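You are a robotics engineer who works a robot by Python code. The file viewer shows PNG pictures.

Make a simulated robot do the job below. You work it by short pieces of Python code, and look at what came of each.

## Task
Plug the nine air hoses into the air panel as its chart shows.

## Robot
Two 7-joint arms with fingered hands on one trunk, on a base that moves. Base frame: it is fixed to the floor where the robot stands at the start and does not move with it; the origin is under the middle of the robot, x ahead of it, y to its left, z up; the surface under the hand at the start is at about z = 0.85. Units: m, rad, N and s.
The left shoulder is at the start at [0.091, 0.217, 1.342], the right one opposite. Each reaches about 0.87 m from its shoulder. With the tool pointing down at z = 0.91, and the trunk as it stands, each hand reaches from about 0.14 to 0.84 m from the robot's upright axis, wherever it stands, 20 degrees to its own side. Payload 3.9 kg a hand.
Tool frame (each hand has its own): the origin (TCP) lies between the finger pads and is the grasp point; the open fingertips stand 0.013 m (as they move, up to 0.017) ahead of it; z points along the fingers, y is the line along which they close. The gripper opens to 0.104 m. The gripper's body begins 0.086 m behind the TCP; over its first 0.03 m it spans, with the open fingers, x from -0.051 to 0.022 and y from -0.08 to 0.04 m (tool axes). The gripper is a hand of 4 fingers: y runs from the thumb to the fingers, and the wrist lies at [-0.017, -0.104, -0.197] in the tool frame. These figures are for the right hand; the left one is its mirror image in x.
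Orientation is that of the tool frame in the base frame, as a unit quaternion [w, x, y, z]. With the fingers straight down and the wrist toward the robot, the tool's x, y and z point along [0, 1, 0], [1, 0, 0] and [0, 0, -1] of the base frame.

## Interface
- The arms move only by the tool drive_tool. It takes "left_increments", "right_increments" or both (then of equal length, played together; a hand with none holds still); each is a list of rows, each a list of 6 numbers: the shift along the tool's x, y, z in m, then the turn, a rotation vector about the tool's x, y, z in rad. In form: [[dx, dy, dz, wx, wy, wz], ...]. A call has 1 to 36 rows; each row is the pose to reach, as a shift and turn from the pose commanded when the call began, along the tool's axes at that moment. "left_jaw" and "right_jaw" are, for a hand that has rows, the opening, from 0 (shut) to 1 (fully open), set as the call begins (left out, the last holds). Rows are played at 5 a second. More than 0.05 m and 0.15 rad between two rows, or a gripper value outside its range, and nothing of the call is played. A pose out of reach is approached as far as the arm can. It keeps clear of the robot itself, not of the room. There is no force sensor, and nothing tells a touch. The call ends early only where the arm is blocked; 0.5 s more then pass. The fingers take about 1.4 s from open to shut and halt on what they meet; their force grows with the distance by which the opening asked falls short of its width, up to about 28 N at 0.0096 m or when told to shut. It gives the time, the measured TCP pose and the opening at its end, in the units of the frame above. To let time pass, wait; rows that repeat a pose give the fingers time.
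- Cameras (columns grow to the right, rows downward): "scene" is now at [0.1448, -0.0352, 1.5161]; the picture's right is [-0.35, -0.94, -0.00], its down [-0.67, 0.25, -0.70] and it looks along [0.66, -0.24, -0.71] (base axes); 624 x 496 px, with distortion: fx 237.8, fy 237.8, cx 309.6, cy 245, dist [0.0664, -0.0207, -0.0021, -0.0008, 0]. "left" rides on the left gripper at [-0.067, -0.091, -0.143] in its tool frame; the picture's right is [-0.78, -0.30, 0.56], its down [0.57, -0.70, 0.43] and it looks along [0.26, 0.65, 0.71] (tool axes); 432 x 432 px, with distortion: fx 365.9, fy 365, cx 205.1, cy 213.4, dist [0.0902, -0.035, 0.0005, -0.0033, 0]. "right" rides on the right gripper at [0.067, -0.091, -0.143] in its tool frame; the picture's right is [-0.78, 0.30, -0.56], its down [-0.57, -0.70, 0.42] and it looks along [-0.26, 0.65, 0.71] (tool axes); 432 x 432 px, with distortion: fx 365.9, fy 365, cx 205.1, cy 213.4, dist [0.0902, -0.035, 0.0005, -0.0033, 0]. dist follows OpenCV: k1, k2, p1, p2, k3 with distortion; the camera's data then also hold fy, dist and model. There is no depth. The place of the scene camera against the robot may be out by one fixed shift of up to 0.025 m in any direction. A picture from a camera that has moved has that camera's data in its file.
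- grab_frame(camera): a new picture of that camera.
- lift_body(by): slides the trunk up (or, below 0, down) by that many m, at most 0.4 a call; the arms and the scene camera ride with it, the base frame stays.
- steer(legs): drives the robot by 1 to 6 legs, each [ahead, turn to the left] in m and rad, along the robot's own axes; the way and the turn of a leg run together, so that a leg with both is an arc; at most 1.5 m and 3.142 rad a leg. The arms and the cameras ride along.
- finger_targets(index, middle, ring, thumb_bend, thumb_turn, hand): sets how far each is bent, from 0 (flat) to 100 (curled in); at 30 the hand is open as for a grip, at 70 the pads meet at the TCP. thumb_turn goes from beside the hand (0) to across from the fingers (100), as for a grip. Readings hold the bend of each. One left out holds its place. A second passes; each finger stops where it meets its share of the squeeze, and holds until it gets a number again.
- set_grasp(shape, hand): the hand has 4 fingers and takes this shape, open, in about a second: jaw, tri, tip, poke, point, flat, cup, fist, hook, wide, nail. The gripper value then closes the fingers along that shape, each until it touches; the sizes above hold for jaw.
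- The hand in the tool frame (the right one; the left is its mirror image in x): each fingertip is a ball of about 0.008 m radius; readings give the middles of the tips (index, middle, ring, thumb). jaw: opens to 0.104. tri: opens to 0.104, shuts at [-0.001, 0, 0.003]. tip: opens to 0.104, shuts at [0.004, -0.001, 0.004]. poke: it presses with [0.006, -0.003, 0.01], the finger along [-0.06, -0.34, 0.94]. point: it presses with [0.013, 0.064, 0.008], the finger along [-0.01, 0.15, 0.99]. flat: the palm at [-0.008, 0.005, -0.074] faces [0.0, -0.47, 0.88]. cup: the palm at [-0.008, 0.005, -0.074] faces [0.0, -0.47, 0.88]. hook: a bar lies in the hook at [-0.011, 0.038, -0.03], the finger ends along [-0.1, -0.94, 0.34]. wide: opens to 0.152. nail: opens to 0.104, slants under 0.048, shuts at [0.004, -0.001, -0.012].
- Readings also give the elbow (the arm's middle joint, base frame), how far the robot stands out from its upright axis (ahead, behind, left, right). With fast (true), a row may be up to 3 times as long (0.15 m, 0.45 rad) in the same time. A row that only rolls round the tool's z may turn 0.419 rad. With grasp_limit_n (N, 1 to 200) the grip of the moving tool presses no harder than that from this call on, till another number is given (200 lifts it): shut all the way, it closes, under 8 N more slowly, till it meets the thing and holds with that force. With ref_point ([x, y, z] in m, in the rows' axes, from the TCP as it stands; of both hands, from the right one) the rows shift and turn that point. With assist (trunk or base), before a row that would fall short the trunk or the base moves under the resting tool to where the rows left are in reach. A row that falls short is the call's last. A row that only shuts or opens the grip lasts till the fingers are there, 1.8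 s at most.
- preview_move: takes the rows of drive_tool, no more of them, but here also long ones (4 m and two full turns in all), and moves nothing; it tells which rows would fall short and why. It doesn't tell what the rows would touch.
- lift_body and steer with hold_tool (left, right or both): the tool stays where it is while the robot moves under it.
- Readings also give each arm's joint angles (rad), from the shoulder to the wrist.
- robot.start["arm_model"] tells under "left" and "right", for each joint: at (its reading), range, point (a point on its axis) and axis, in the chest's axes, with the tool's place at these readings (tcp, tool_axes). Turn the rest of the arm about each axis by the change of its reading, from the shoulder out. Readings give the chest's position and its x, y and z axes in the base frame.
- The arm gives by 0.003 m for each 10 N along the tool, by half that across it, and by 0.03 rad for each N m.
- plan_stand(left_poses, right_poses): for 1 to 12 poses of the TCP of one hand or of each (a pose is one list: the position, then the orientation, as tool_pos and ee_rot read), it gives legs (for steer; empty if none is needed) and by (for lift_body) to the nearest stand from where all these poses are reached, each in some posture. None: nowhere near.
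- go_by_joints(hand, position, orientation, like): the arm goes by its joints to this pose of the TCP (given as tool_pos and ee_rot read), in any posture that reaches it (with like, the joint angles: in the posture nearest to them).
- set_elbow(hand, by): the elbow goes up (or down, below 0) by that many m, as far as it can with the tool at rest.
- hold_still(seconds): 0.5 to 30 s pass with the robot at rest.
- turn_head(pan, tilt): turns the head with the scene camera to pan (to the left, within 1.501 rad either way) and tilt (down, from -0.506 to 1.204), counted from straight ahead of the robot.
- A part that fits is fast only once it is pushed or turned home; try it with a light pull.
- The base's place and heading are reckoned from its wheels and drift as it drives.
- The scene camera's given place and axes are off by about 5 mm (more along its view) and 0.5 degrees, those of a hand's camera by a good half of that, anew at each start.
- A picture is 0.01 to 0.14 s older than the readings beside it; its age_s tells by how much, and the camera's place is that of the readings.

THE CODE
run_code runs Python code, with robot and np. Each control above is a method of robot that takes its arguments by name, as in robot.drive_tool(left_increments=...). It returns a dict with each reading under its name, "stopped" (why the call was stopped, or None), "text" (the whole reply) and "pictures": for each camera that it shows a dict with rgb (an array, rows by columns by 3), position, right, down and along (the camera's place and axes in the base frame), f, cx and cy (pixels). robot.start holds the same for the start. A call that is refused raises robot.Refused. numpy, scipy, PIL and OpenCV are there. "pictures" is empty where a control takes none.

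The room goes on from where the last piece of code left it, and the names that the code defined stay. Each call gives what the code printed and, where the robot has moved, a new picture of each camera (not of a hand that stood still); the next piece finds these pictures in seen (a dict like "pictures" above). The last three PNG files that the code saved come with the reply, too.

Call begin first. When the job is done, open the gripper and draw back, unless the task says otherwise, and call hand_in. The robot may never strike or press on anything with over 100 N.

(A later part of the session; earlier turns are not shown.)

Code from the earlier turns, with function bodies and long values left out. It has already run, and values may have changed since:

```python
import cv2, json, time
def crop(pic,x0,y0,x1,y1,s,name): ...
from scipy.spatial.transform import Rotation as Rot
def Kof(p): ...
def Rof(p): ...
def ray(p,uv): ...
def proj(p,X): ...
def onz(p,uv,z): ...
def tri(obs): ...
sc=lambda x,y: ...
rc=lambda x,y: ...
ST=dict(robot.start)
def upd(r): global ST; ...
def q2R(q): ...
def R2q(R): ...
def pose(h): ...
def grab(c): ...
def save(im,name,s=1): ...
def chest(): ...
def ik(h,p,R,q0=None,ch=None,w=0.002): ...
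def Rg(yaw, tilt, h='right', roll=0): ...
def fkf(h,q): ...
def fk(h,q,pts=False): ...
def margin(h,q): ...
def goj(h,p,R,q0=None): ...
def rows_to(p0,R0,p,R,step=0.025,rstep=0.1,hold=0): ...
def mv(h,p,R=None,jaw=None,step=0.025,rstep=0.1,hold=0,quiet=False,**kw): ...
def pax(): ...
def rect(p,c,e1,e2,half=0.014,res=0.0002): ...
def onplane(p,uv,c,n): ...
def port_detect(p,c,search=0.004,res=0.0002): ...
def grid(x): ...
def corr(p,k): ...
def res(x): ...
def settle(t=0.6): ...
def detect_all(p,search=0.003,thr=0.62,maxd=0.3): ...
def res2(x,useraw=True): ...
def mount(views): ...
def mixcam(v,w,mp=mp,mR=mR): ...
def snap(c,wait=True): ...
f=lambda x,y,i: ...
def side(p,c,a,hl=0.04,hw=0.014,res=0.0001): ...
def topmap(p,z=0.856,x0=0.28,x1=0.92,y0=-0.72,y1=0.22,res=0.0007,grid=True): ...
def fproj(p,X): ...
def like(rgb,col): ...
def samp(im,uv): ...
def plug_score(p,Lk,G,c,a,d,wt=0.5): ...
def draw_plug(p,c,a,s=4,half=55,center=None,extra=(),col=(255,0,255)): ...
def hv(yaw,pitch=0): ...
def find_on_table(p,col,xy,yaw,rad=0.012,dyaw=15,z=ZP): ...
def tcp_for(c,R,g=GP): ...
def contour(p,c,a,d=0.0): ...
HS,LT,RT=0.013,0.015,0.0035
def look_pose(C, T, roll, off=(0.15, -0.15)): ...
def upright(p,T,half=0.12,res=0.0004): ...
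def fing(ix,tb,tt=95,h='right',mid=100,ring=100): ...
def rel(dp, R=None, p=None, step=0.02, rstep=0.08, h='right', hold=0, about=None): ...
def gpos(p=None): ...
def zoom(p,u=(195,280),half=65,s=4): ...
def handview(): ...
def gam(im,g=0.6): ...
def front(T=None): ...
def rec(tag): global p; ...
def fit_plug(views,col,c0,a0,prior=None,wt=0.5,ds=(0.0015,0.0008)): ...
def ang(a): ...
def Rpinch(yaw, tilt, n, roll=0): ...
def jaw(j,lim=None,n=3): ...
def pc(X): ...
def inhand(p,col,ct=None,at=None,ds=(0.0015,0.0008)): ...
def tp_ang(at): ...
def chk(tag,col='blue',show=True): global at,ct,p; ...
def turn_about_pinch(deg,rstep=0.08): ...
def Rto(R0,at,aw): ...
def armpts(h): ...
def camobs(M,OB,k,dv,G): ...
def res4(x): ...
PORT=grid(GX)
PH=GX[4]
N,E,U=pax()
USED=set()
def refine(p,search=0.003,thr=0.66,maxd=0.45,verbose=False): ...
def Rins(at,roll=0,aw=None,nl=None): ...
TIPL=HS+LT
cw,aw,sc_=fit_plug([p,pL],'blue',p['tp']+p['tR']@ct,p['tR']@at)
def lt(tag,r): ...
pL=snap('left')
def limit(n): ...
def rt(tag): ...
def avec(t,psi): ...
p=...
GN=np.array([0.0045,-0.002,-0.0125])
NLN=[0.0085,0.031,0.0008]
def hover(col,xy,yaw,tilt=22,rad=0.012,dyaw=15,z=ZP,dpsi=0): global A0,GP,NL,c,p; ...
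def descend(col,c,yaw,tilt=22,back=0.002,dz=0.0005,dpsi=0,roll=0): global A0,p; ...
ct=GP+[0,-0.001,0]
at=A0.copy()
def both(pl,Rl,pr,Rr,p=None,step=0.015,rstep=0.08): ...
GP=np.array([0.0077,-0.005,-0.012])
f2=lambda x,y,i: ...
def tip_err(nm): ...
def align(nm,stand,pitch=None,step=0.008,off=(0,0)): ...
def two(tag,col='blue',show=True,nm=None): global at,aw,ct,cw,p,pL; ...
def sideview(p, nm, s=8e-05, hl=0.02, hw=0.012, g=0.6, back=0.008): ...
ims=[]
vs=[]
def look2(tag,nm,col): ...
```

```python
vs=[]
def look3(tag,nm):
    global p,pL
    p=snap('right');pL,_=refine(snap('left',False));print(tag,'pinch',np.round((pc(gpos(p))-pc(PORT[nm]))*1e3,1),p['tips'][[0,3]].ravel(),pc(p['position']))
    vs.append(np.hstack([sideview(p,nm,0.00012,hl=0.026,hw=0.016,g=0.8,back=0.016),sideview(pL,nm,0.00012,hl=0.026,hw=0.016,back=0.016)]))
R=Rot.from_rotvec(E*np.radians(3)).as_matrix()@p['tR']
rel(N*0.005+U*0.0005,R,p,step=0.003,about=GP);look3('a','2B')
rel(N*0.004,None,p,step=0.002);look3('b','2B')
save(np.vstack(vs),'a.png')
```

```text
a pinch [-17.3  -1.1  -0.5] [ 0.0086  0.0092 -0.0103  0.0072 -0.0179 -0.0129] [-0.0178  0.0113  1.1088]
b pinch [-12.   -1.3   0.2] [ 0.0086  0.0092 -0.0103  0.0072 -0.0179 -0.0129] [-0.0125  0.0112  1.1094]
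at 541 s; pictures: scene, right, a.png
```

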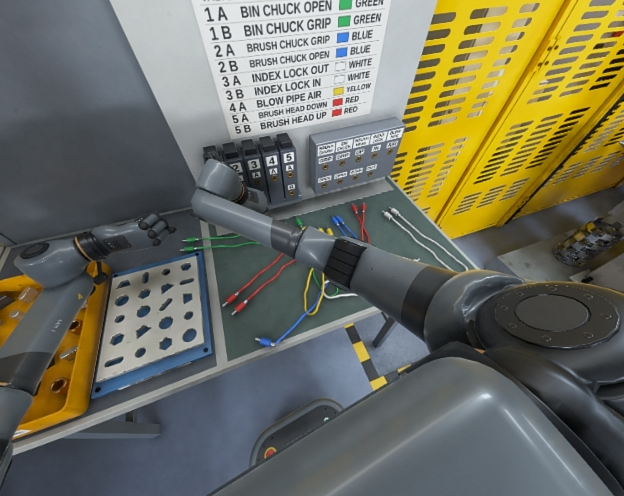

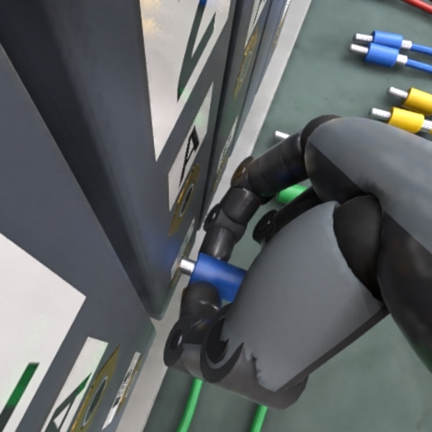

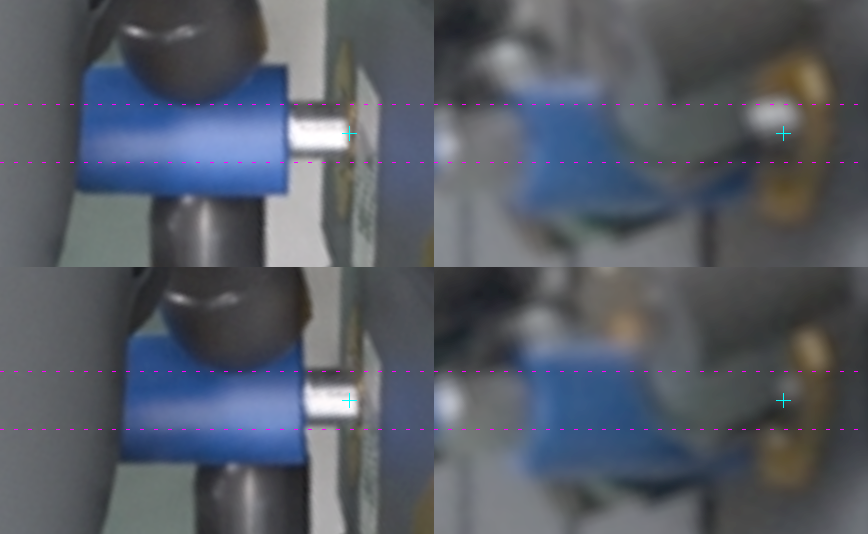

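```python
vs=[]
rel(-N*0.003,None,p,step=0.002);look3('pull','2B')
rel(-N*0.002,None,p,step=0.002);look3('pull','2B')
save(np.vstack(vs),'a.png')
```

```text
pull pinch [-12.5  -1.3   0.1] [ 0.0086  0.0092 -0.0103  0.0079 -0.0185 -0.013 ] [-0.013   0.0112  1.1094]
pull pinch [-13.9  -0.7  -0.4] [ 0.0086  0.0092 -0.0103  0.0079 -0.0185 -0.013 ] [-0.0144  0.0118  1.1089]
at 543 s; pictures: scene, a.png
```

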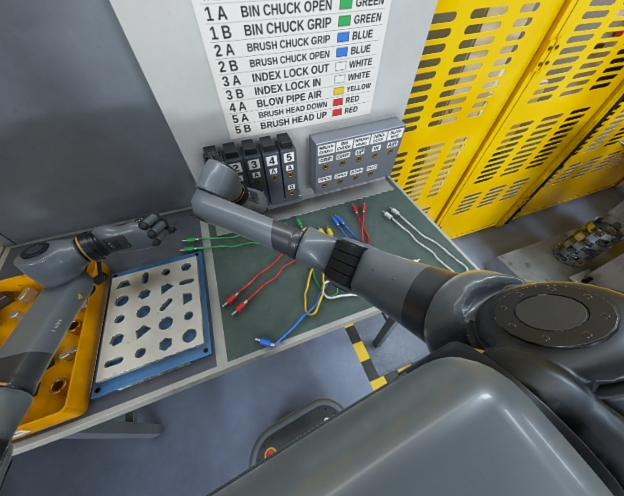

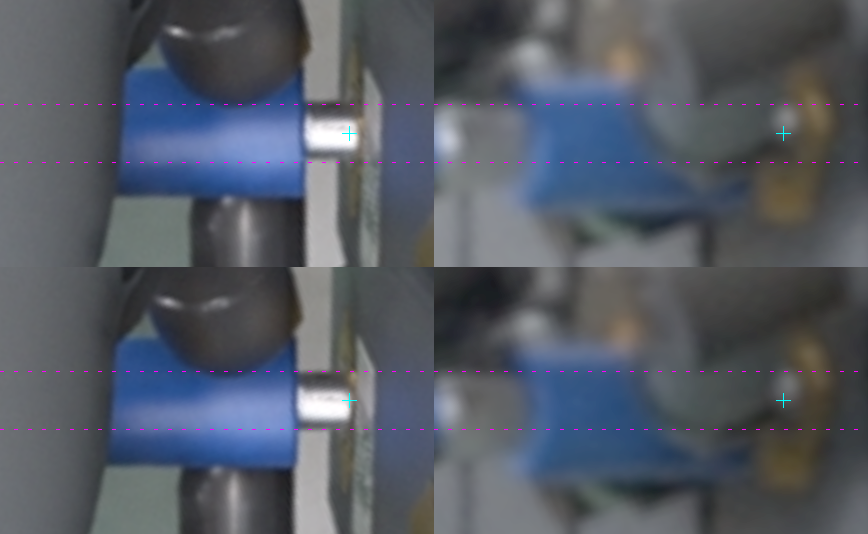

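```python
vs=[]
rel(-N*0.002,None,p,step=0.002);look3('pull','2B')
rel(-N*0.0015,None,p,step=0.002);look3('pull','2B')
save(np.vstack(vs),'a.png')
```

```text
pull pinch [-14.8  -1.   -0.8] [ 0.0086  0.0092 -0.0103  0.0079 -0.0185 -0.013 ] [-0.0149  0.0118  1.1086]
pull pinch [-14.3  -0.9  -1.3] [ 0.0086  0.0092 -0.0103  0.0087 -0.0171 -0.0125] [-0.0147  0.0116  1.108 ]
at 545 s; pictures: scene, a.png
```

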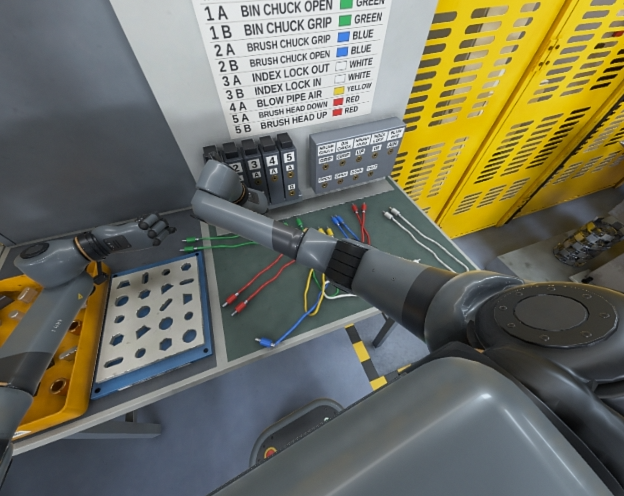

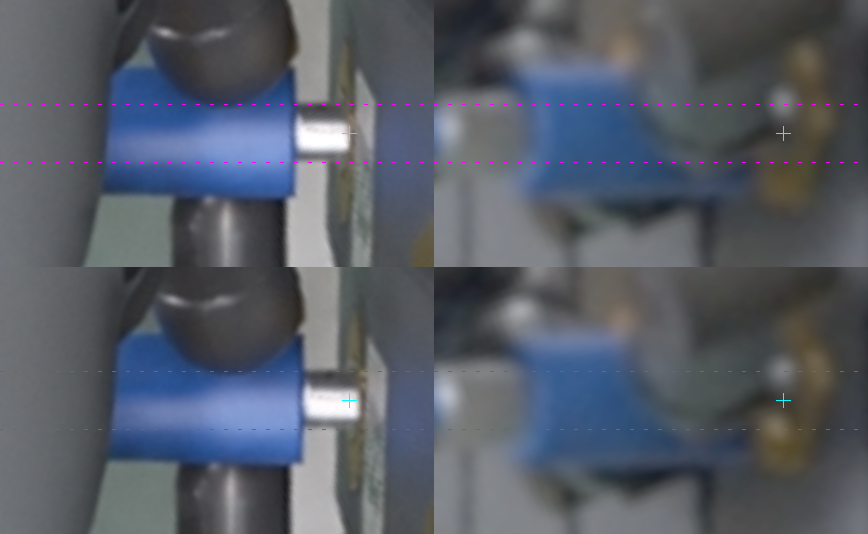

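```python
vs=[]
rel(N*0.003,None,p,step=0.002)
jaw(0.22,200);look3('open','2B')
GP,NL=GN,[0.0085,0.025,0.0008]
rel(PORT['2B']-N*0.041-gpos(p),None,p,step=0.006)
R,A0=Rpinch(np.degrees(PH),25,NL,20)
p=snap('right');rel(PORT['2B']-N*0.041-gpos(p),R,p,about=GP);look3('back','2B')
print(ST['right_joint angles'])
save(np.vstack(vs),'a.png')
```

```text
open pinch [-14.6  -0.6   0.6] [ 0.0088  0.0184 -0.0115  0.0001 -0.0195 -0.0125] [-0.0148  0.0118  1.1099]
back pinch [-40.5  -0.4  -0.2] [ 0.0088  0.0184 -0.0115  0.0013 -0.02   -0.0122] [-0.0171  0.0381  1.1137]
[0.834, 0.075, -0.492, 1.112, 0.15, -1.819, 2.74]
at 552 s; pictures: scene, right, a.png
```

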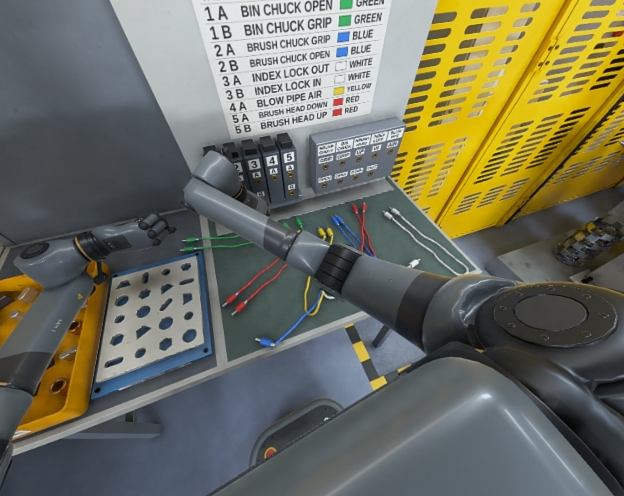

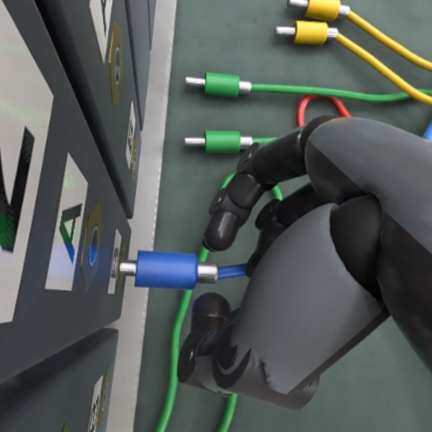

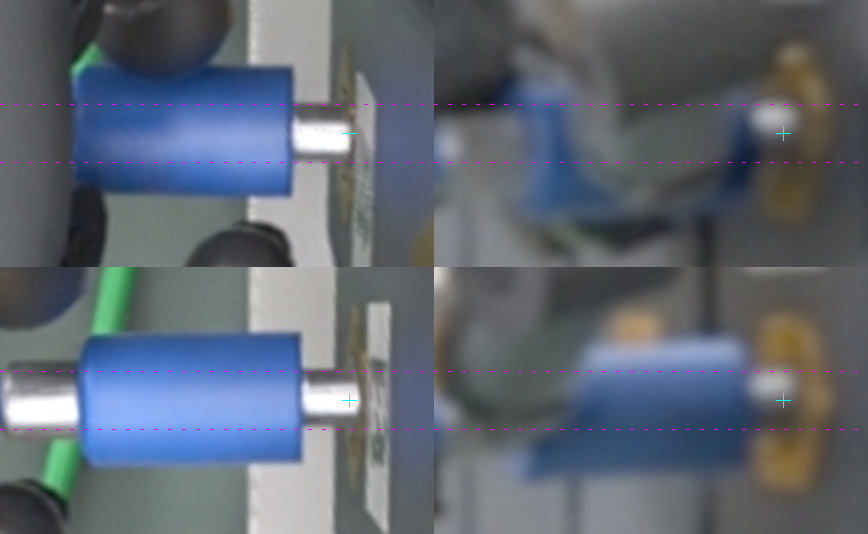

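```python
vs=[]
rel(N*0.001,None,p)
jaw(0,200);look3('grip','2B')
for k in range(3):
    rel(N*0.003,None,p,step=0.002);look3('push%d'%k,'2B')
save(np.vstack(vs),'a.png')
```

```text
grip pinch [-40.3  -0.1  -0.3] [ 0.0076  0.0068 -0.0116 -0.0003 -0.0133 -0.0128] [-0.0166  0.0385  1.1136]
push0 pinch [-39.8  -0.5   0.2] [ 0.0084  0.0047 -0.0124 -0.0035 -0.0098 -0.0151] [-0.0163  0.038   1.1141]
push1 pinch [-38.3   0.1   0. ] [ 0.0084  0.0047 -0.0124 -0.0035 -0.0098 -0.0151] [-0.0147  0.0385  1.1139]
push2 pinch [-35.6   1.3  -0.7] [ 0.0084  0.0047 -0.0124 -0.0035 -0.0098 -0.0151] [-0.0117  0.0398  1.1131]
at 559 s; pictures: scene, right, a.png
```

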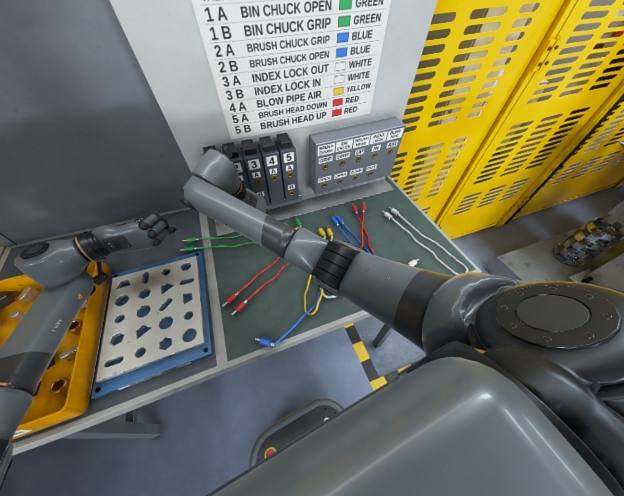

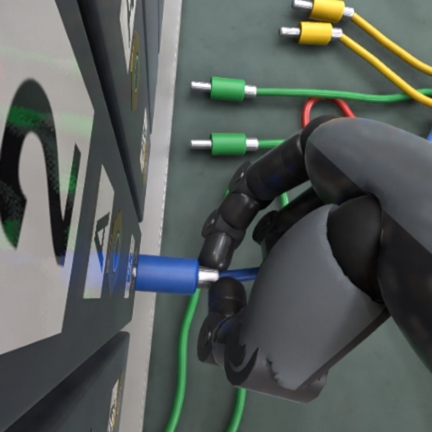

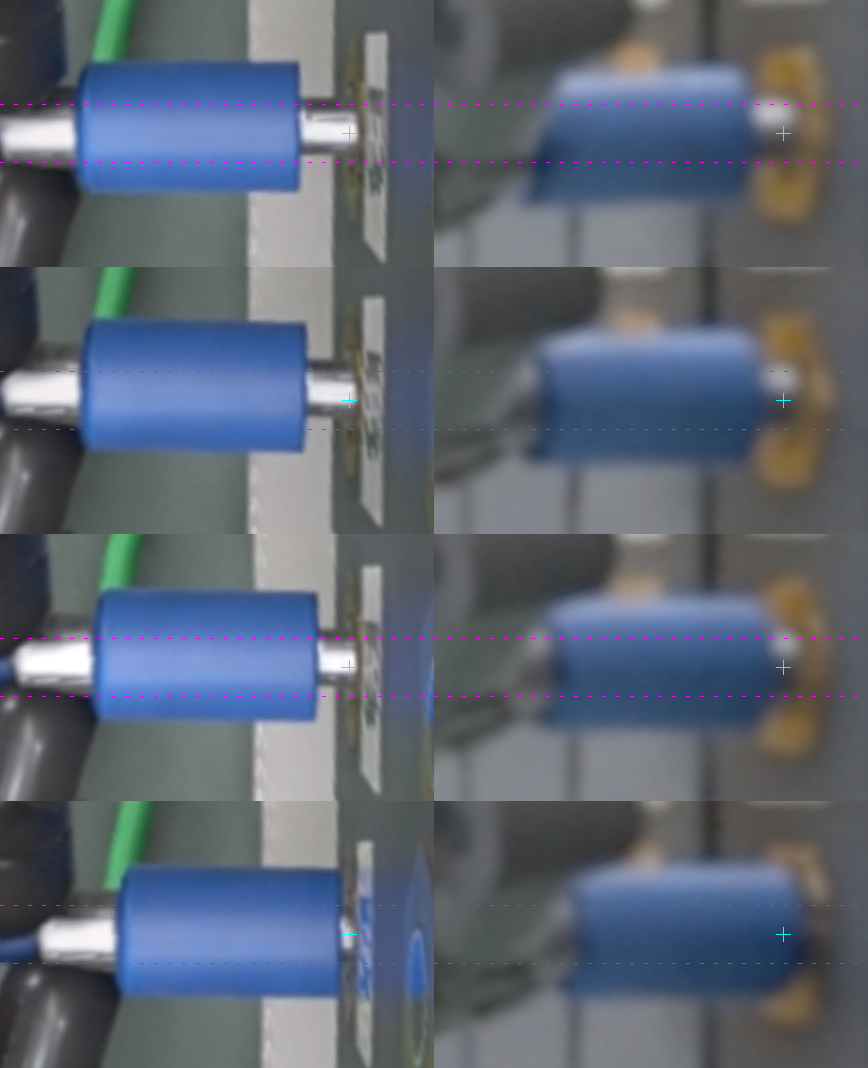

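```python
vs=[]
for k in range(2):
    rel(N*0.0025,None,p,step=0.002);look3('push%d'%k,'2B')
save(np.vstack(vs),'a.png')
```

```text
push0 pinch [-34.6   1.1  -0.3] [ 0.0084  0.0047 -0.0124 -0.0035 -0.0098 -0.0151] [-0.0106  0.0397  1.1135]
push1 pinch [-34.5   1.4  -0.4] [ 0.0084  0.0047 -0.0124 -0.0035 -0.0098 -0.0151] [-0.0103  0.0399  1.1134]
at 561 s; pictures: scene, a.png
```

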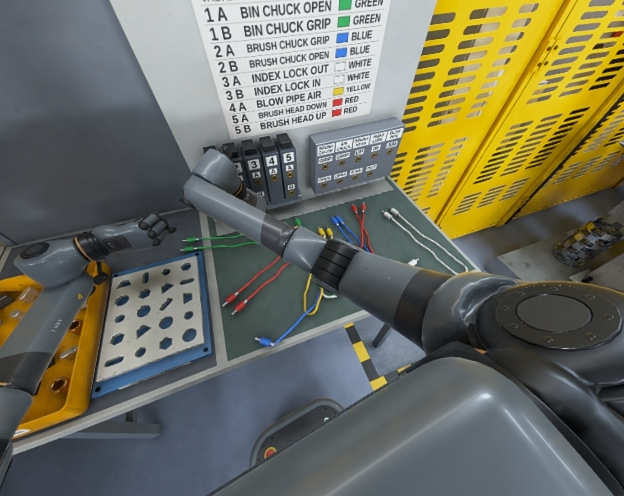

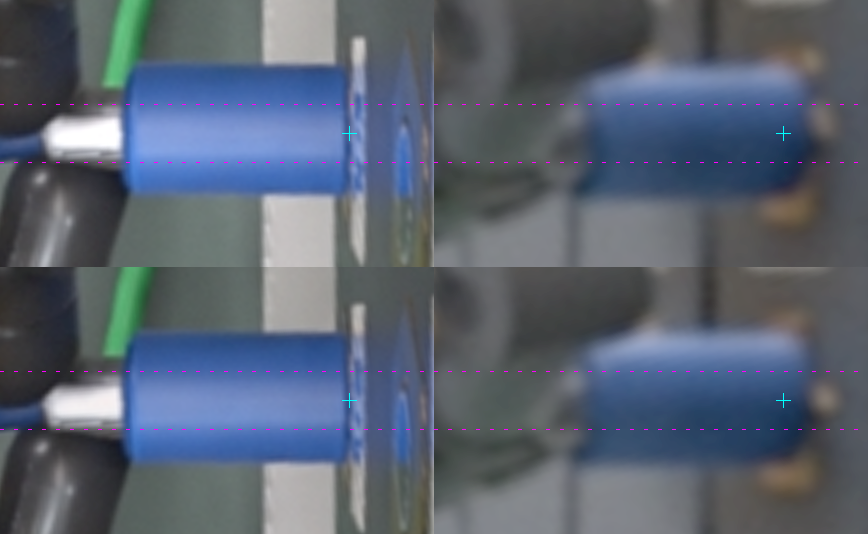

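```python
vs=[]
rel(-N*0.008,None,p,step=0.004);look3('neutral','2B')
rel(-N*0.0035,None,p,step=0.002);look3('pull','2B')
rel(N*0.003,None,p,step=0.002)
jaw(0.22,200);look3('open','2B')
save(np.vstack(vs),'a.png')
def Rup(): 
    return pose('right')[1]@np.array([0,0,-1.])
rel(Rup()*0.03,step=0.008);rel(-N*0.05+U*0.05)
USED.add('2B')
mv('left',pose('left')[0]+[-0.03,0.06,0.03],quiet=True)
R=Rg(30,25);rel(np.array([0.55,-0.45,1.15])-gpos(),R,about=GP,step=0.04,rstep=0.12)
rel(np.array([0.45,-0.55,1.25])-gpos(),R,about=GP,step=0.04)
Sc=snap('scene');save(topmap(Sc,res=0.0008),'b.png')
```

```text
neutral pinch [-35.1   1.8  -1.6] [ 0.0083  0.0036 -0.0137 -0.003  -0.0093 -0.0146] [-0.0113  0.0404  1.1122]
pull pinch [-35.9   1.8   0.7] [ 0.0066  0.0026 -0.0122 -0.003  -0.0093 -0.0146] [-0.012   0.0403  1.1146]
open pinch [-34.3   0.   -0.6] [ 0.0093  0.0178 -0.0122  0.0011 -0.0201 -0.0129] [-0.0107  0.0385  1.1133]
at 575 s; pictures: scene, right, left, a.png, b.png
```

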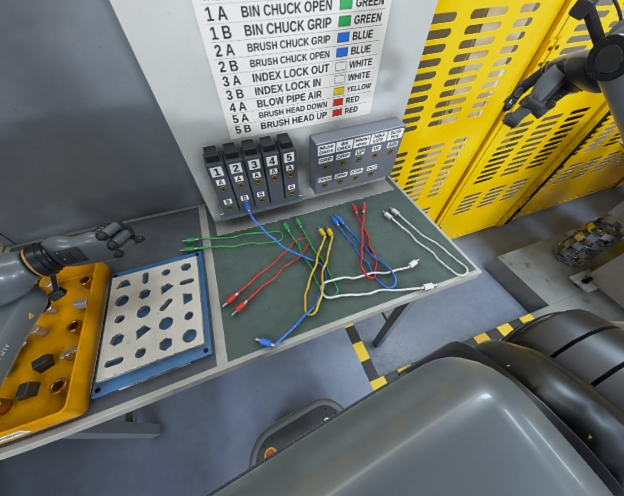

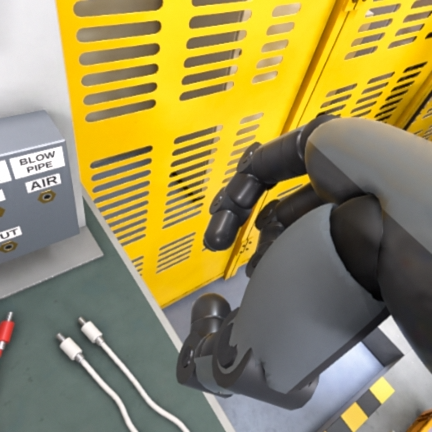

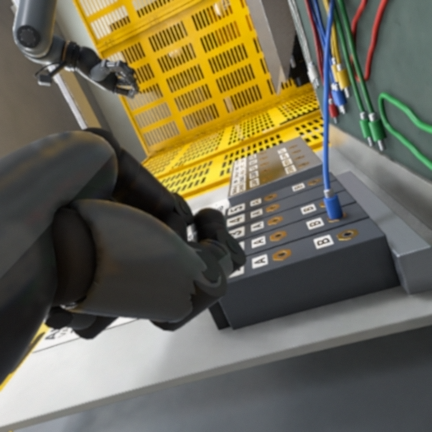

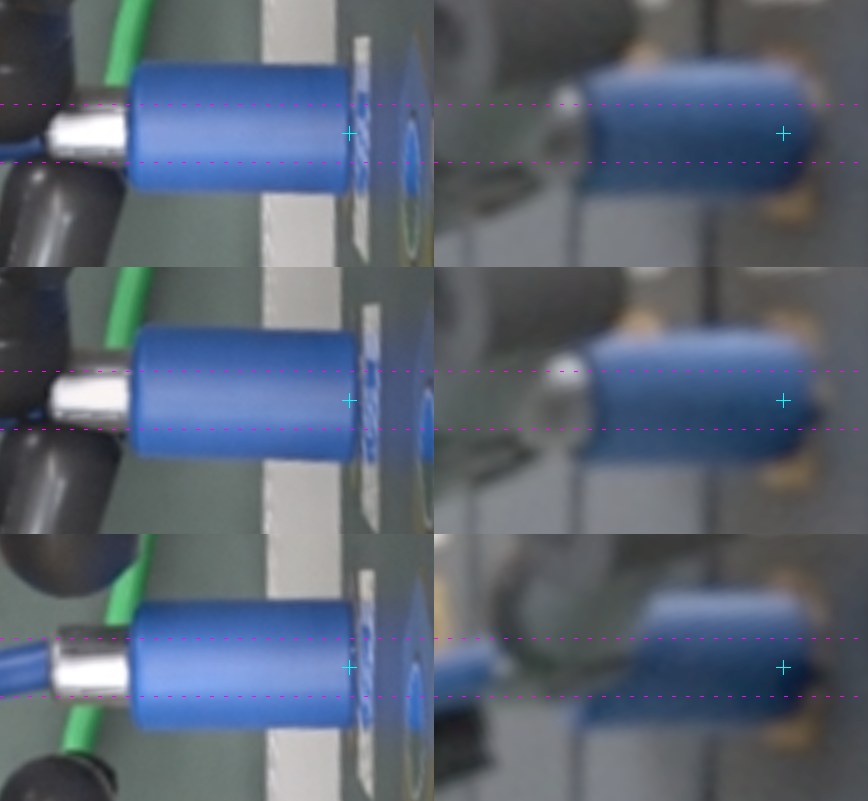

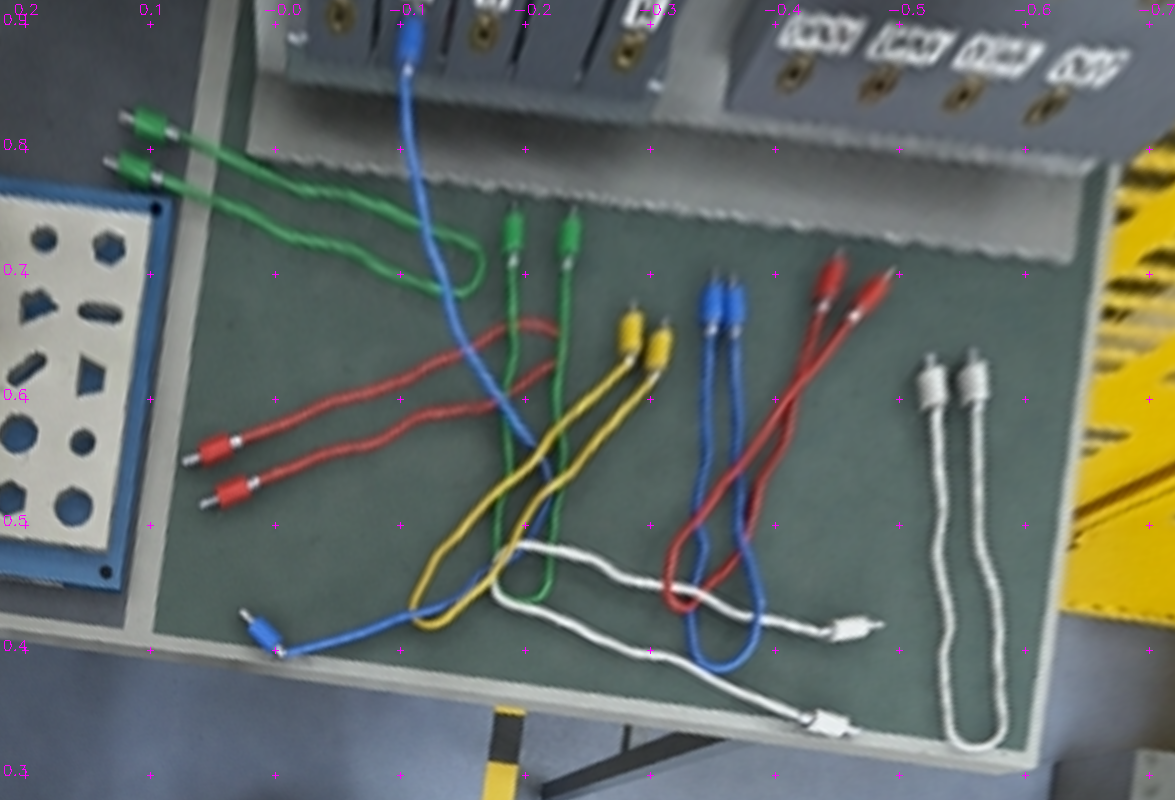

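```python
def handmask():
    m=np.ones((432,432),np.uint8)
    cv2.fillPoly(m,[np.array([[432,120],[320,105],[235,150],[195,215],[195,260],[240,265],[215,285],[185,290],[168,350],[172,395],[310,418],[395,330],[432,385]])],0)
    return m
def mosaic(views,z=0.856,x0=0.3,x1=0.85,y0=-0.65,y1=0.15,res=0.0005):
    xs=np.arange(x1,x0,-res);ys=np.arange(y1,y0,-res)
    X=np.stack(np.broadcast_arrays(xs[:,None],ys[None,:],z),-1)
    out=np.zeros(X.shape,np.uint8);best=np.full(X.shape[:2],-1e9)
    for v in views:
        d=X-v['position'];dist=np.linalg.norm(d,axis=-1);uv=fproj(v,X).astype(np.float32)
        im=cv2.remap(v['rgb'],uv[...,0],uv[...,1],cv2.INTER_CUBIC)
        m=handmask() if v['cam']=='right' else np.ones(v['rgb'].shape[:2],np.uint8)
        ok=(cv2.remap(m,uv[...,0],uv[...,1],cv2.INTER_NEAREST)>0)&((d@v['along'])/dist>0.6)
        q=np.where(ok,v['f']/dist*(-d[...,2]/dist)**2,-1e9);sel=q>best;out[sel]=im[sel];best=np.maximum(best,q)
    for x in np.arange(np.ceil(x0*10)/10,x1,0.1):
        for y in np.arange(np.ceil(y0*10)/10,y1,0.1): cv2.drawMarker(out,(int((y1-y)/res),int((x1-x)/res)),(255,0,255),0,7,1)
        cv2.putText(out,'%.1f'%x,(2,int((x1-x)/res)),0,0.5,(255,0,255),1)
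    for y in np.arange(np.ceil(y0*10)/10,y1,0.1): cv2.putText(out,'%.1f'%y,(int((y1-y)/res)-12,14),0,0.5,(255,0,255),1)
    return out
SV=[]
R=Rg(70,10,roll=20)
for g in([0.46,-0.50,1.05],[0.46,-0.34,1.05]):
    rel(np.array(g)-gpos(),R,about=GP,step=0.04,rstep=0.12);SV.append(snap('right'));print(ST['right_joint angles'])
save(np.hstack([v['rgb'] for v in SV]),'a.png',2)
```

```text
[-0.431, 1.215, 0.562, 1.955, 1.358, -1.466, 0.457]
[-0.452, 1.223, 0.442, 2.396, 1.241, -1.466, 0.911]
at 579 s; pictures: scene, right, a.png
```

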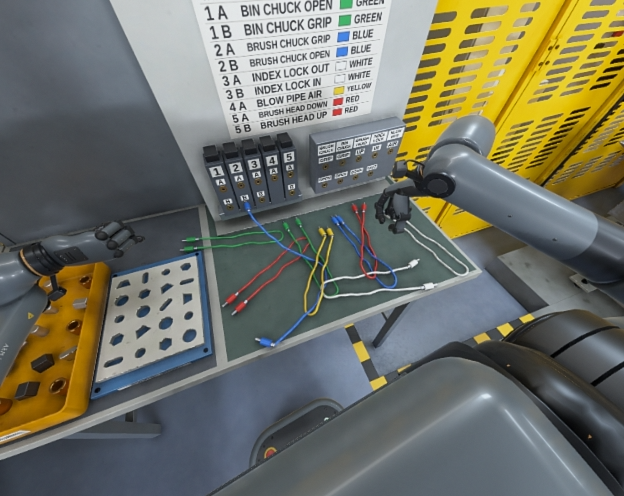

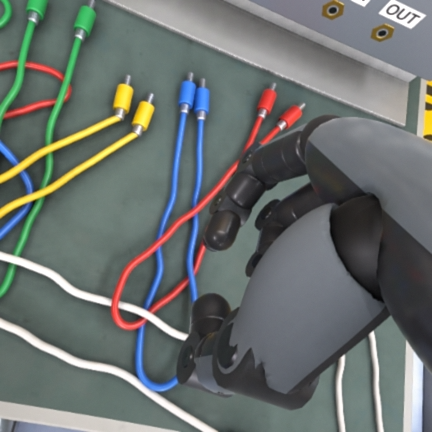

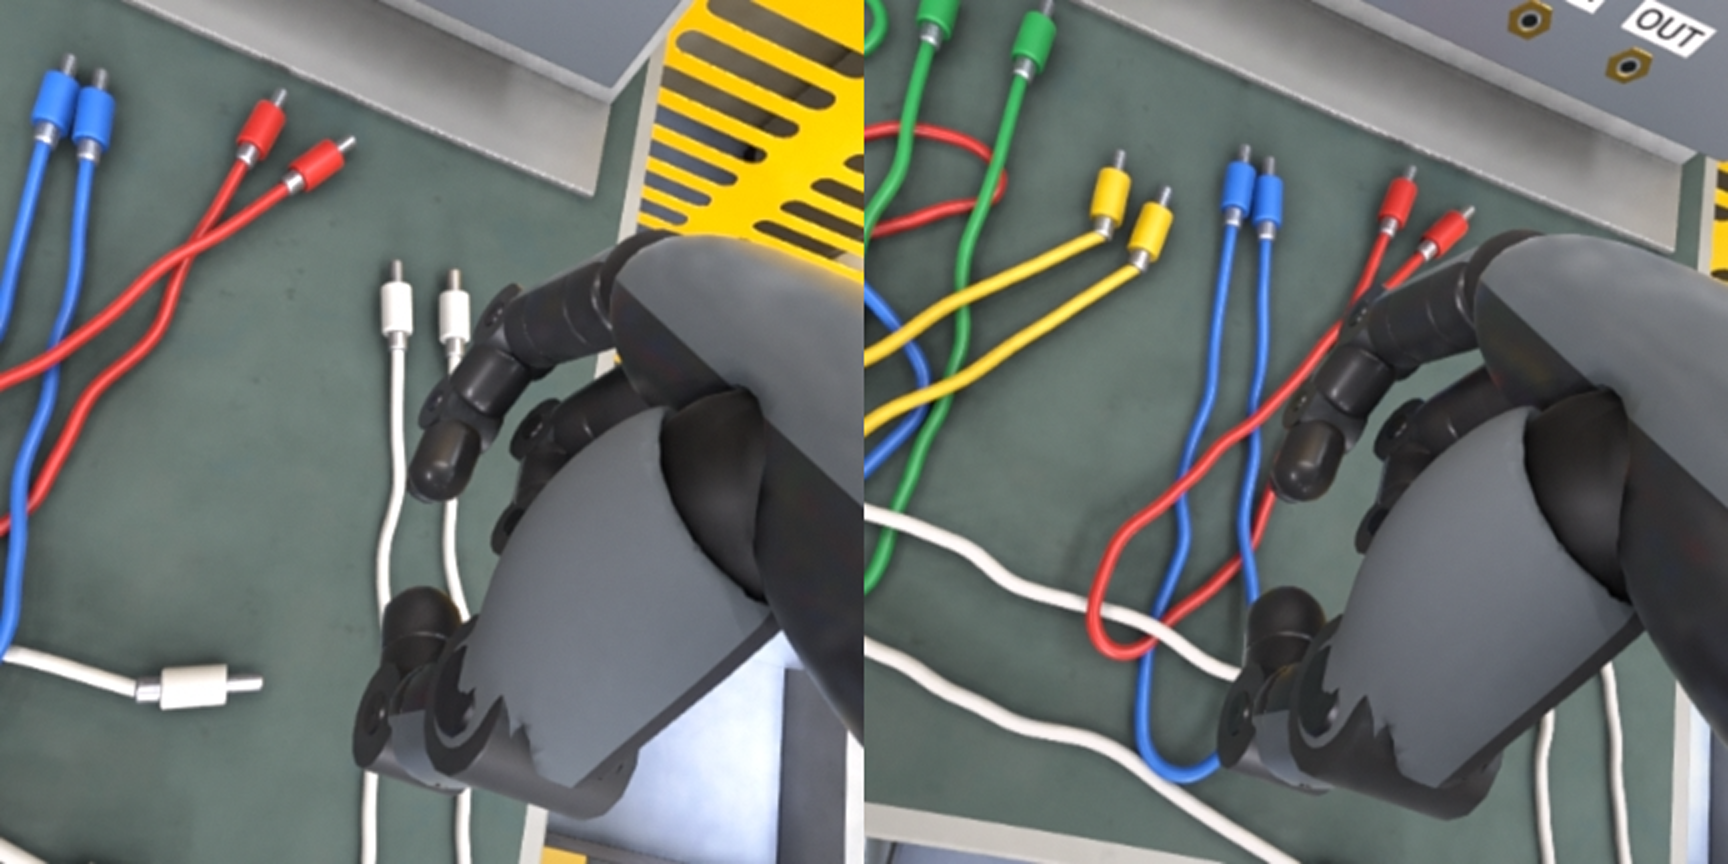

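```python
def like(rgb,col):
    f=cv2.GaussianBlur(rgb.astype(np.float32),(0,0),0.6);r,g,b=f[...,0],f[...,1],f[...,2];m=f.max(2)+25
    if col=='red': v=((r-np.maximum(g,b))/m-0.08)/0.35
    elif col=='green': v=((g-np.maximum(r,b))/m-0.09)/0.2
    elif col=='blue': v=((b-np.maximum(r,g*0.9))/m-0.12)/0.22
    elif col=='yellow': v=((np.minimum(r,g*1.15)-b)/m-0.08)/0.45
    else: v=(f.min(2)-105)/75
    return np.clip(v,0,1)
def toppatch(p,xy,half=0.06,res=0.0003,z=0.8545):
    return rect(p,np.array([xy[0],xy[1],z]),np.array([0,-1.,0]),np.array([-1.,0,0]),half,res)
def find_hose(p,col,xy,z=0.8545,win=0.011):
    res=0.0003;im=toppatch(p,xy,0.04,res,z);L=like(im,col)>0.5;n=(im.shape[0]-1)/2
    ii,jj=np.nonzero(L);P_=np.c_[xy[0]-(ii-n)*res,xy[1]-(jj-n)*res]
    c=P_[np.argmin(np.linalg.norm(P_-xy,axis=1))]
    for k in range(3):
        Q=P_[np.linalg.norm(P_-c,axis=1)<win];c=Q.mean(0)
    d=np.linalg.svd(Q-c,full_matrices=False)[2][0]
    return np.r_[c,z],np.degrees(np.arctan2(d[1],d[0]))
def near_angle(a,ref,per=180): return ref+(a-ref+per/2)%per-per/2
def showtop(p,xy,marks=(),half=0.09,res=0.0003,z=0.8545):
    im=toppatch(p,xy,half,res,z).copy();n=(im.shape[0]-1)/2
    px=lambda X:(int(n-(X[1]-xy[1])/res),int(n-(X[0]-xy[0])/res))
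    for x in np.arange(np.ceil((xy[0]-half)*50)/50,xy[0]+half,0.02): cv2.putText(im,'%.2f'%x,(1,px([x,0])[1]+4),0,0.38,(255,0,255),1)
    for y in np.arange(np.ceil((xy[1]-half)*50)/50,xy[1]+half,0.02): cv2.putText(im,'%.2f'%y,(px([0,y])[0]-16,10),0,0.38,(255,0,255),1)
    for X in marks: cv2.drawMarker(im,px(X),(0,255,255),0,11,1)
    return im
def travel(g,R,zmin=1.02,step=0.04,rstep=0.12):
    g=np.array(g,float);g0=gpos();zz=max(zmin,g[2])
    if np.linalg.norm((g0-g)[:2])>0.04:
        if g0[2]<zz-0.005: rel([0,0,zz-g0[2]],step=0.025)
        rel(np.r_[g[:2],zz]-gpos(),R,about=GP,step=step,rstep=rstep)
    rel(g-gpos(),R,about=GP,step=0.025,rstep=rstep)
    e=np.linalg.norm(gpos()-g)
    if e>0.006: print('travel short',gpos()-g,ST['text'][-400:])
GP,NL=GN,NLN
mv('left',pose('left')[0]+[-0.12,0.15,0.08],quiet=True)
R,A0=Rpinch(70,12,NL);q,e=ik('right',np.array([0.755,0.035,0.859])-R@GP,R,q0=[0.9,0.25,-1,1,0.5,-0.5,1.4]);print(q,e)
travel([0.73,-0.02,0.95],R,1.05);print(ST['right_joint angles'])
p=snap('right');c,yaw=find_hose(p,'green',np.array([0.755,0.035]));print(c,yaw)
save(showtop(p,(0.76,0.05),[c],0.11,0.0004),'a.png')
```

```text
[ 0.9116  0.2084 -1.1648  1.0664  0.2842 -1.2152  1.8332] 3.717978624945128e-06
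[0.906, 0.51, -1.1, 1.543, 0.389, -1.44, 1.813]
[0.7584 0.0341 0.8545] -108.99890025864835
at 586 s; pictures: scene, right, left, a.png
```

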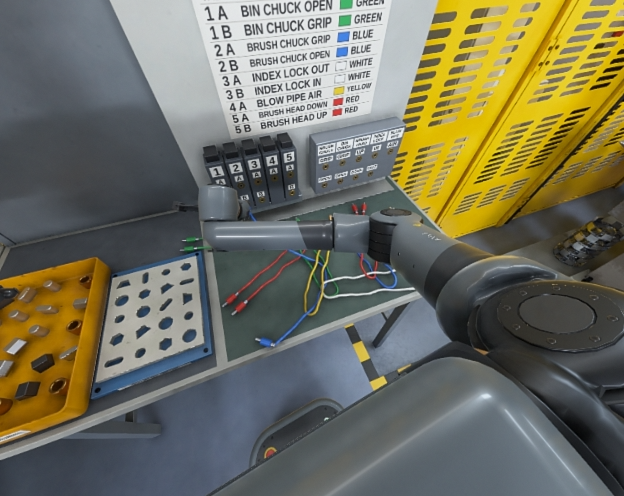

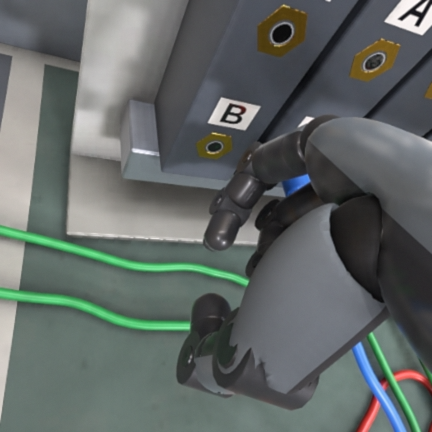

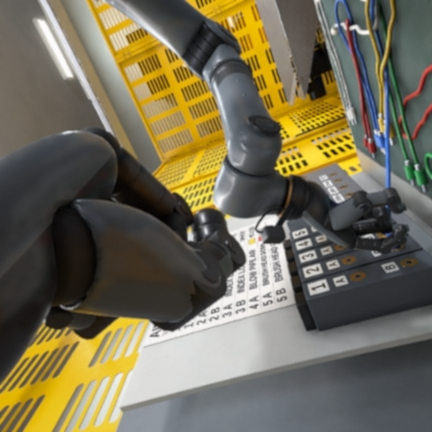

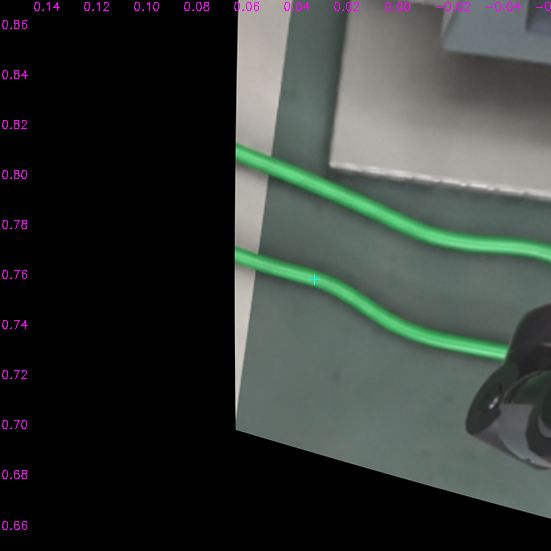

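```python
def hand_spheres(op=0.0,turn=0.0):
    S_={'thumb':([0.001+turn,-0.018-op,-0.0135],.008),'thIP':([0.001+turn,-0.038-op,-0.019],.0095),'thPP':([0.001+turn,-0.043-op*.6,-0.038],.010),'thMCP':([0.002+turn*.7,-0.047-op*.3,-0.058],.013),'thB':([0.002+turn*.3,-0.042,-0.088],.021),
    'index':([0.009,0.012+op,-0.012],.007),'ixDIP':([0.009,0.028+op,-0.018],.008),'ixPIP':([0.010,0.047+op*.6,-0.04],.009),'ixMCP':([0.011,0.03,-0.08],.014),
    'midPIP':([-0.011,0.025,-0.033],.009),'rPIP':([-0.032,0.022,-0.038],.009),'rMCP':([-0.037,0.025,-0.085],.014),'palm':([-0.013,-0.02,-0.10],.038),'flange':([-0.017,-0.058,-0.138],.038),'wrist':([-0.017,-0.09,-0.18],.045),'wrist2':([-0.017,-0.117,-0.214],.05),'cam':([0.072,-0.103,-0.156],.016)}
    return S_
BOX={'valves':([0,-0.024,0.92],[0.056,0.224,1.10]),'rail':([-0.004,-0.042,0.902],[0.056,0.242,0.923]),'caps':([0.012,-0.016,1.1],[0.05,0.216,1.118]),'outlets':([0,0.283,0.922],[0.056,0.58,1.10]),'plate':([0.056,-0.068,0.85],[0.07,0.625,1.43])}
def clear(tp,R,op=0.0,turn=0.0,skip=(),k=2):
    out=[]
    for n,(c_,r_) in hand_spheres(op,turn).items():
        X=tp+R@np.array(c_);d=X-PORT['1B'];q=np.array([d@N,d@E,X[2]])
        for b,(lo,hi) in BOX.items(): out.append((np.linalg.norm(q-np.clip(q,lo,hi))-r_,n,b))
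        for u in USED:
            if u in skip: continue
            d=X-PORT[u];s_=-d@N;rad=np.linalg.norm(d+s_*N)
            out.append((min(np.hypot(max(rad-0.008,0),max(s_-0.026,0)),np.hypot(max(rad-0.005,0),max(s_-0.037,0)))-r_,n,u))
    out.sort();return [(round(float(a)*1e3,1),b,c) for a,b,c in out[:k]]
def pinch_hose(col,c,yaw,tilt=8,lim=10,op=0.2):
    global p,A0
    jaw(op,200)
    R,A0=Rpinch(yaw,tilt,NL);g=np.array([c[0],c[1],0.8585]);print('clear',clear(g-R@GP,R,0.003))
    rel(g+[0,0,0.022]-gpos(p),R,p,about=GP)
    p=snap('right');rel(g-[0,0,0.001]-gpos(p),None,p,step=0.006)
    p=snap('right');im1=zoom(p,(205,275),60,3);print(gpos(p)-g)
    jaw(0,lim);rel([0,0,0.016],step=0.008)
    p=snap('right');print(ST['right_gripper_width'],p['tips'][[0,3]].ravel());return np.hstack([im1,zoom(p,(205,275),60,3)])
save(pinch_hose('green',c,near_angle(yaw,70)),'a.png')
```

```text
clear [(8.4, 'ixPIP', 'rail'), (10.7, 'ixMCP', 'rail')]
[ 0.0014  0.001  -0.0002]
0.0017 [ 0.0079  0.0141 -0.0118  0.0006 -0.002  -0.0139]
at 595 s; pictures: scene, right, a.png
```

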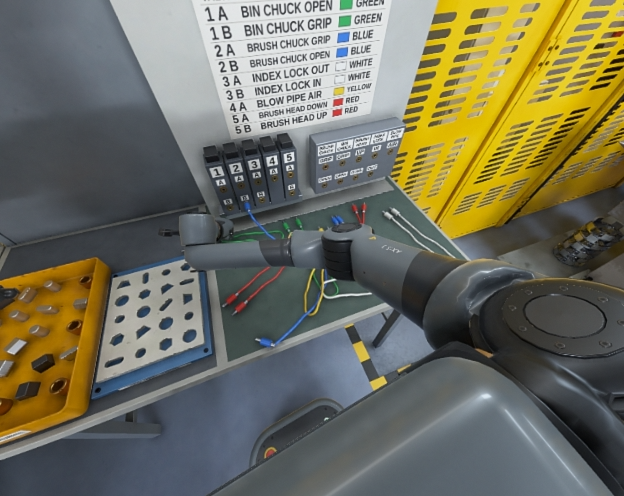

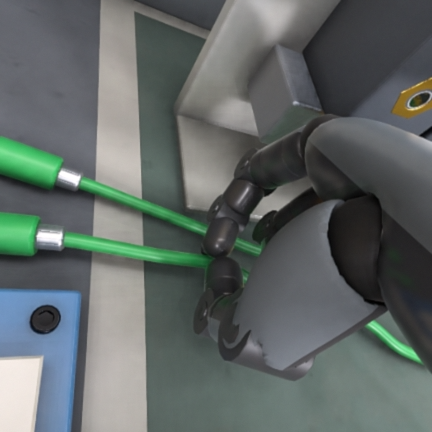

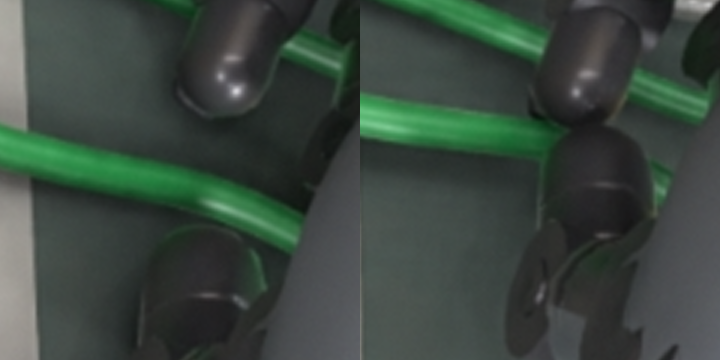

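```python
rel([-0.02,-0.035,0.02],step=0.012)
p=snap('right');a_=p['rgb']
rel([-0.07,-0.03,0.0],step=0.012)
p=snap('right');b_=p['rgb']
rel([0,0,0.861-gpos()[2]],step=0.01)
jaw(0.26,200);rel([0,0.02,0.06])
p=snap('right');save(np.hstack([a_,b_]),'a.png');save(showtop(p,(0.70,0.03),[],0.11,0.0004),'b.png')
```

```text
at 604 s; pictures: scene, right, a.png, b.png
```

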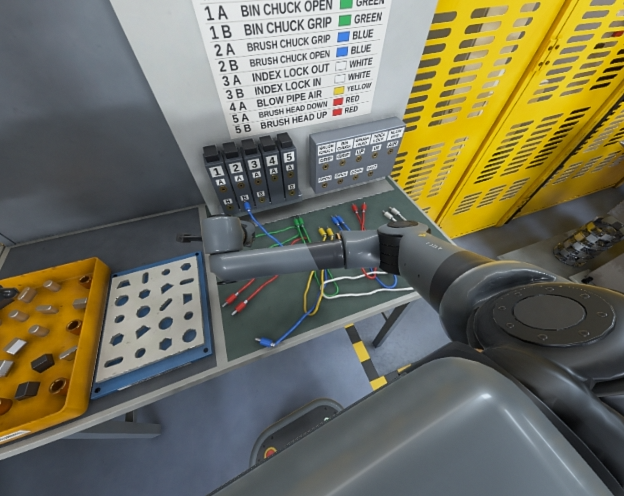

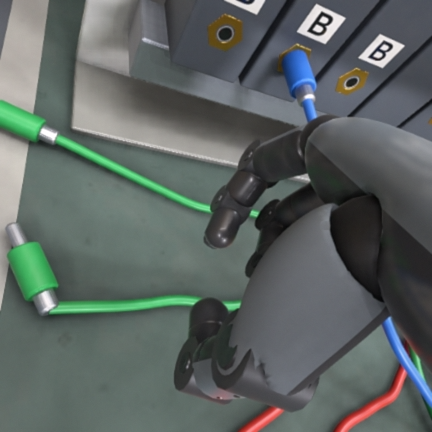

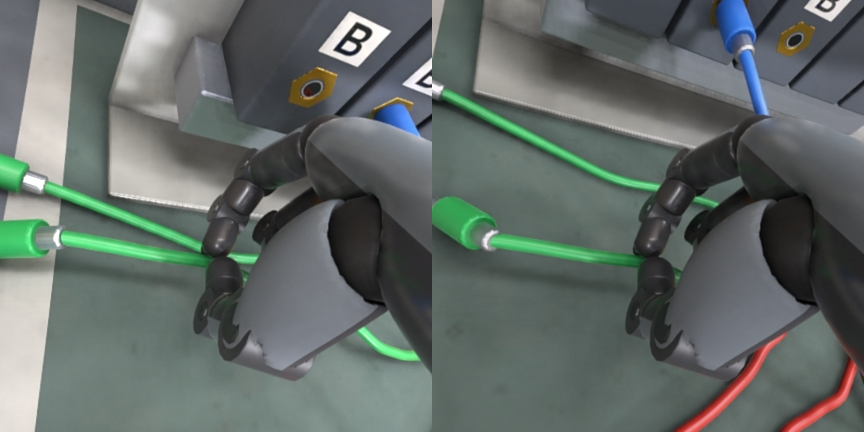

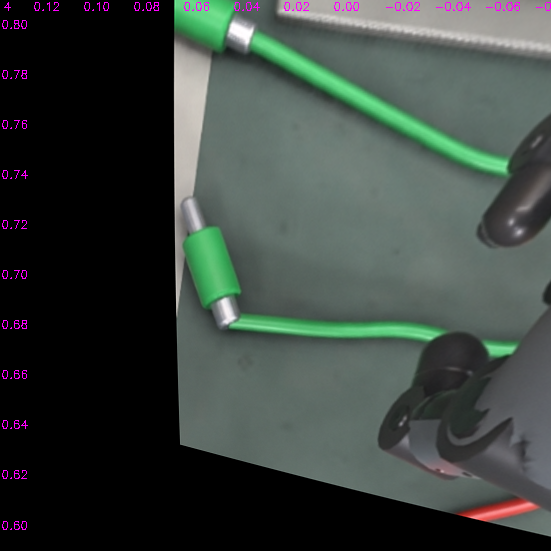

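```python
c,yaw=find_hose(p,'green',np.array([0.678,-0.005]));print(c,yaw)
im=pinch_hose('green',c,near_angle(yaw,80))
rel([0.0,-0.045,-0.006],step=0.01)
rel([0,0,0.861-gpos()[2]],step=0.01)
jaw(0.26,200);rel([0,0.0,0.05])
R,A0=Rpinch(60,22,NL);travel([0.675,-0.005,0.92],R,0.92)
p=snap('right');save(showtop(p,(0.70,0.02),[],0.11,0.0004),'a.png')
```

```text
[ 0.6783 -0.005   0.8545] 91.07933072137833
clear [(60.6, 'rMCP', '2B'), (66.8, 'ixPIP', 'rail')]
[-0.0003  0.0017 -0.0005]
0.0 [ 0.0077  0.0038 -0.0108  0.0012 -0.0141 -0.0124]
at 621 s; pictures: scene, right, a.png
```

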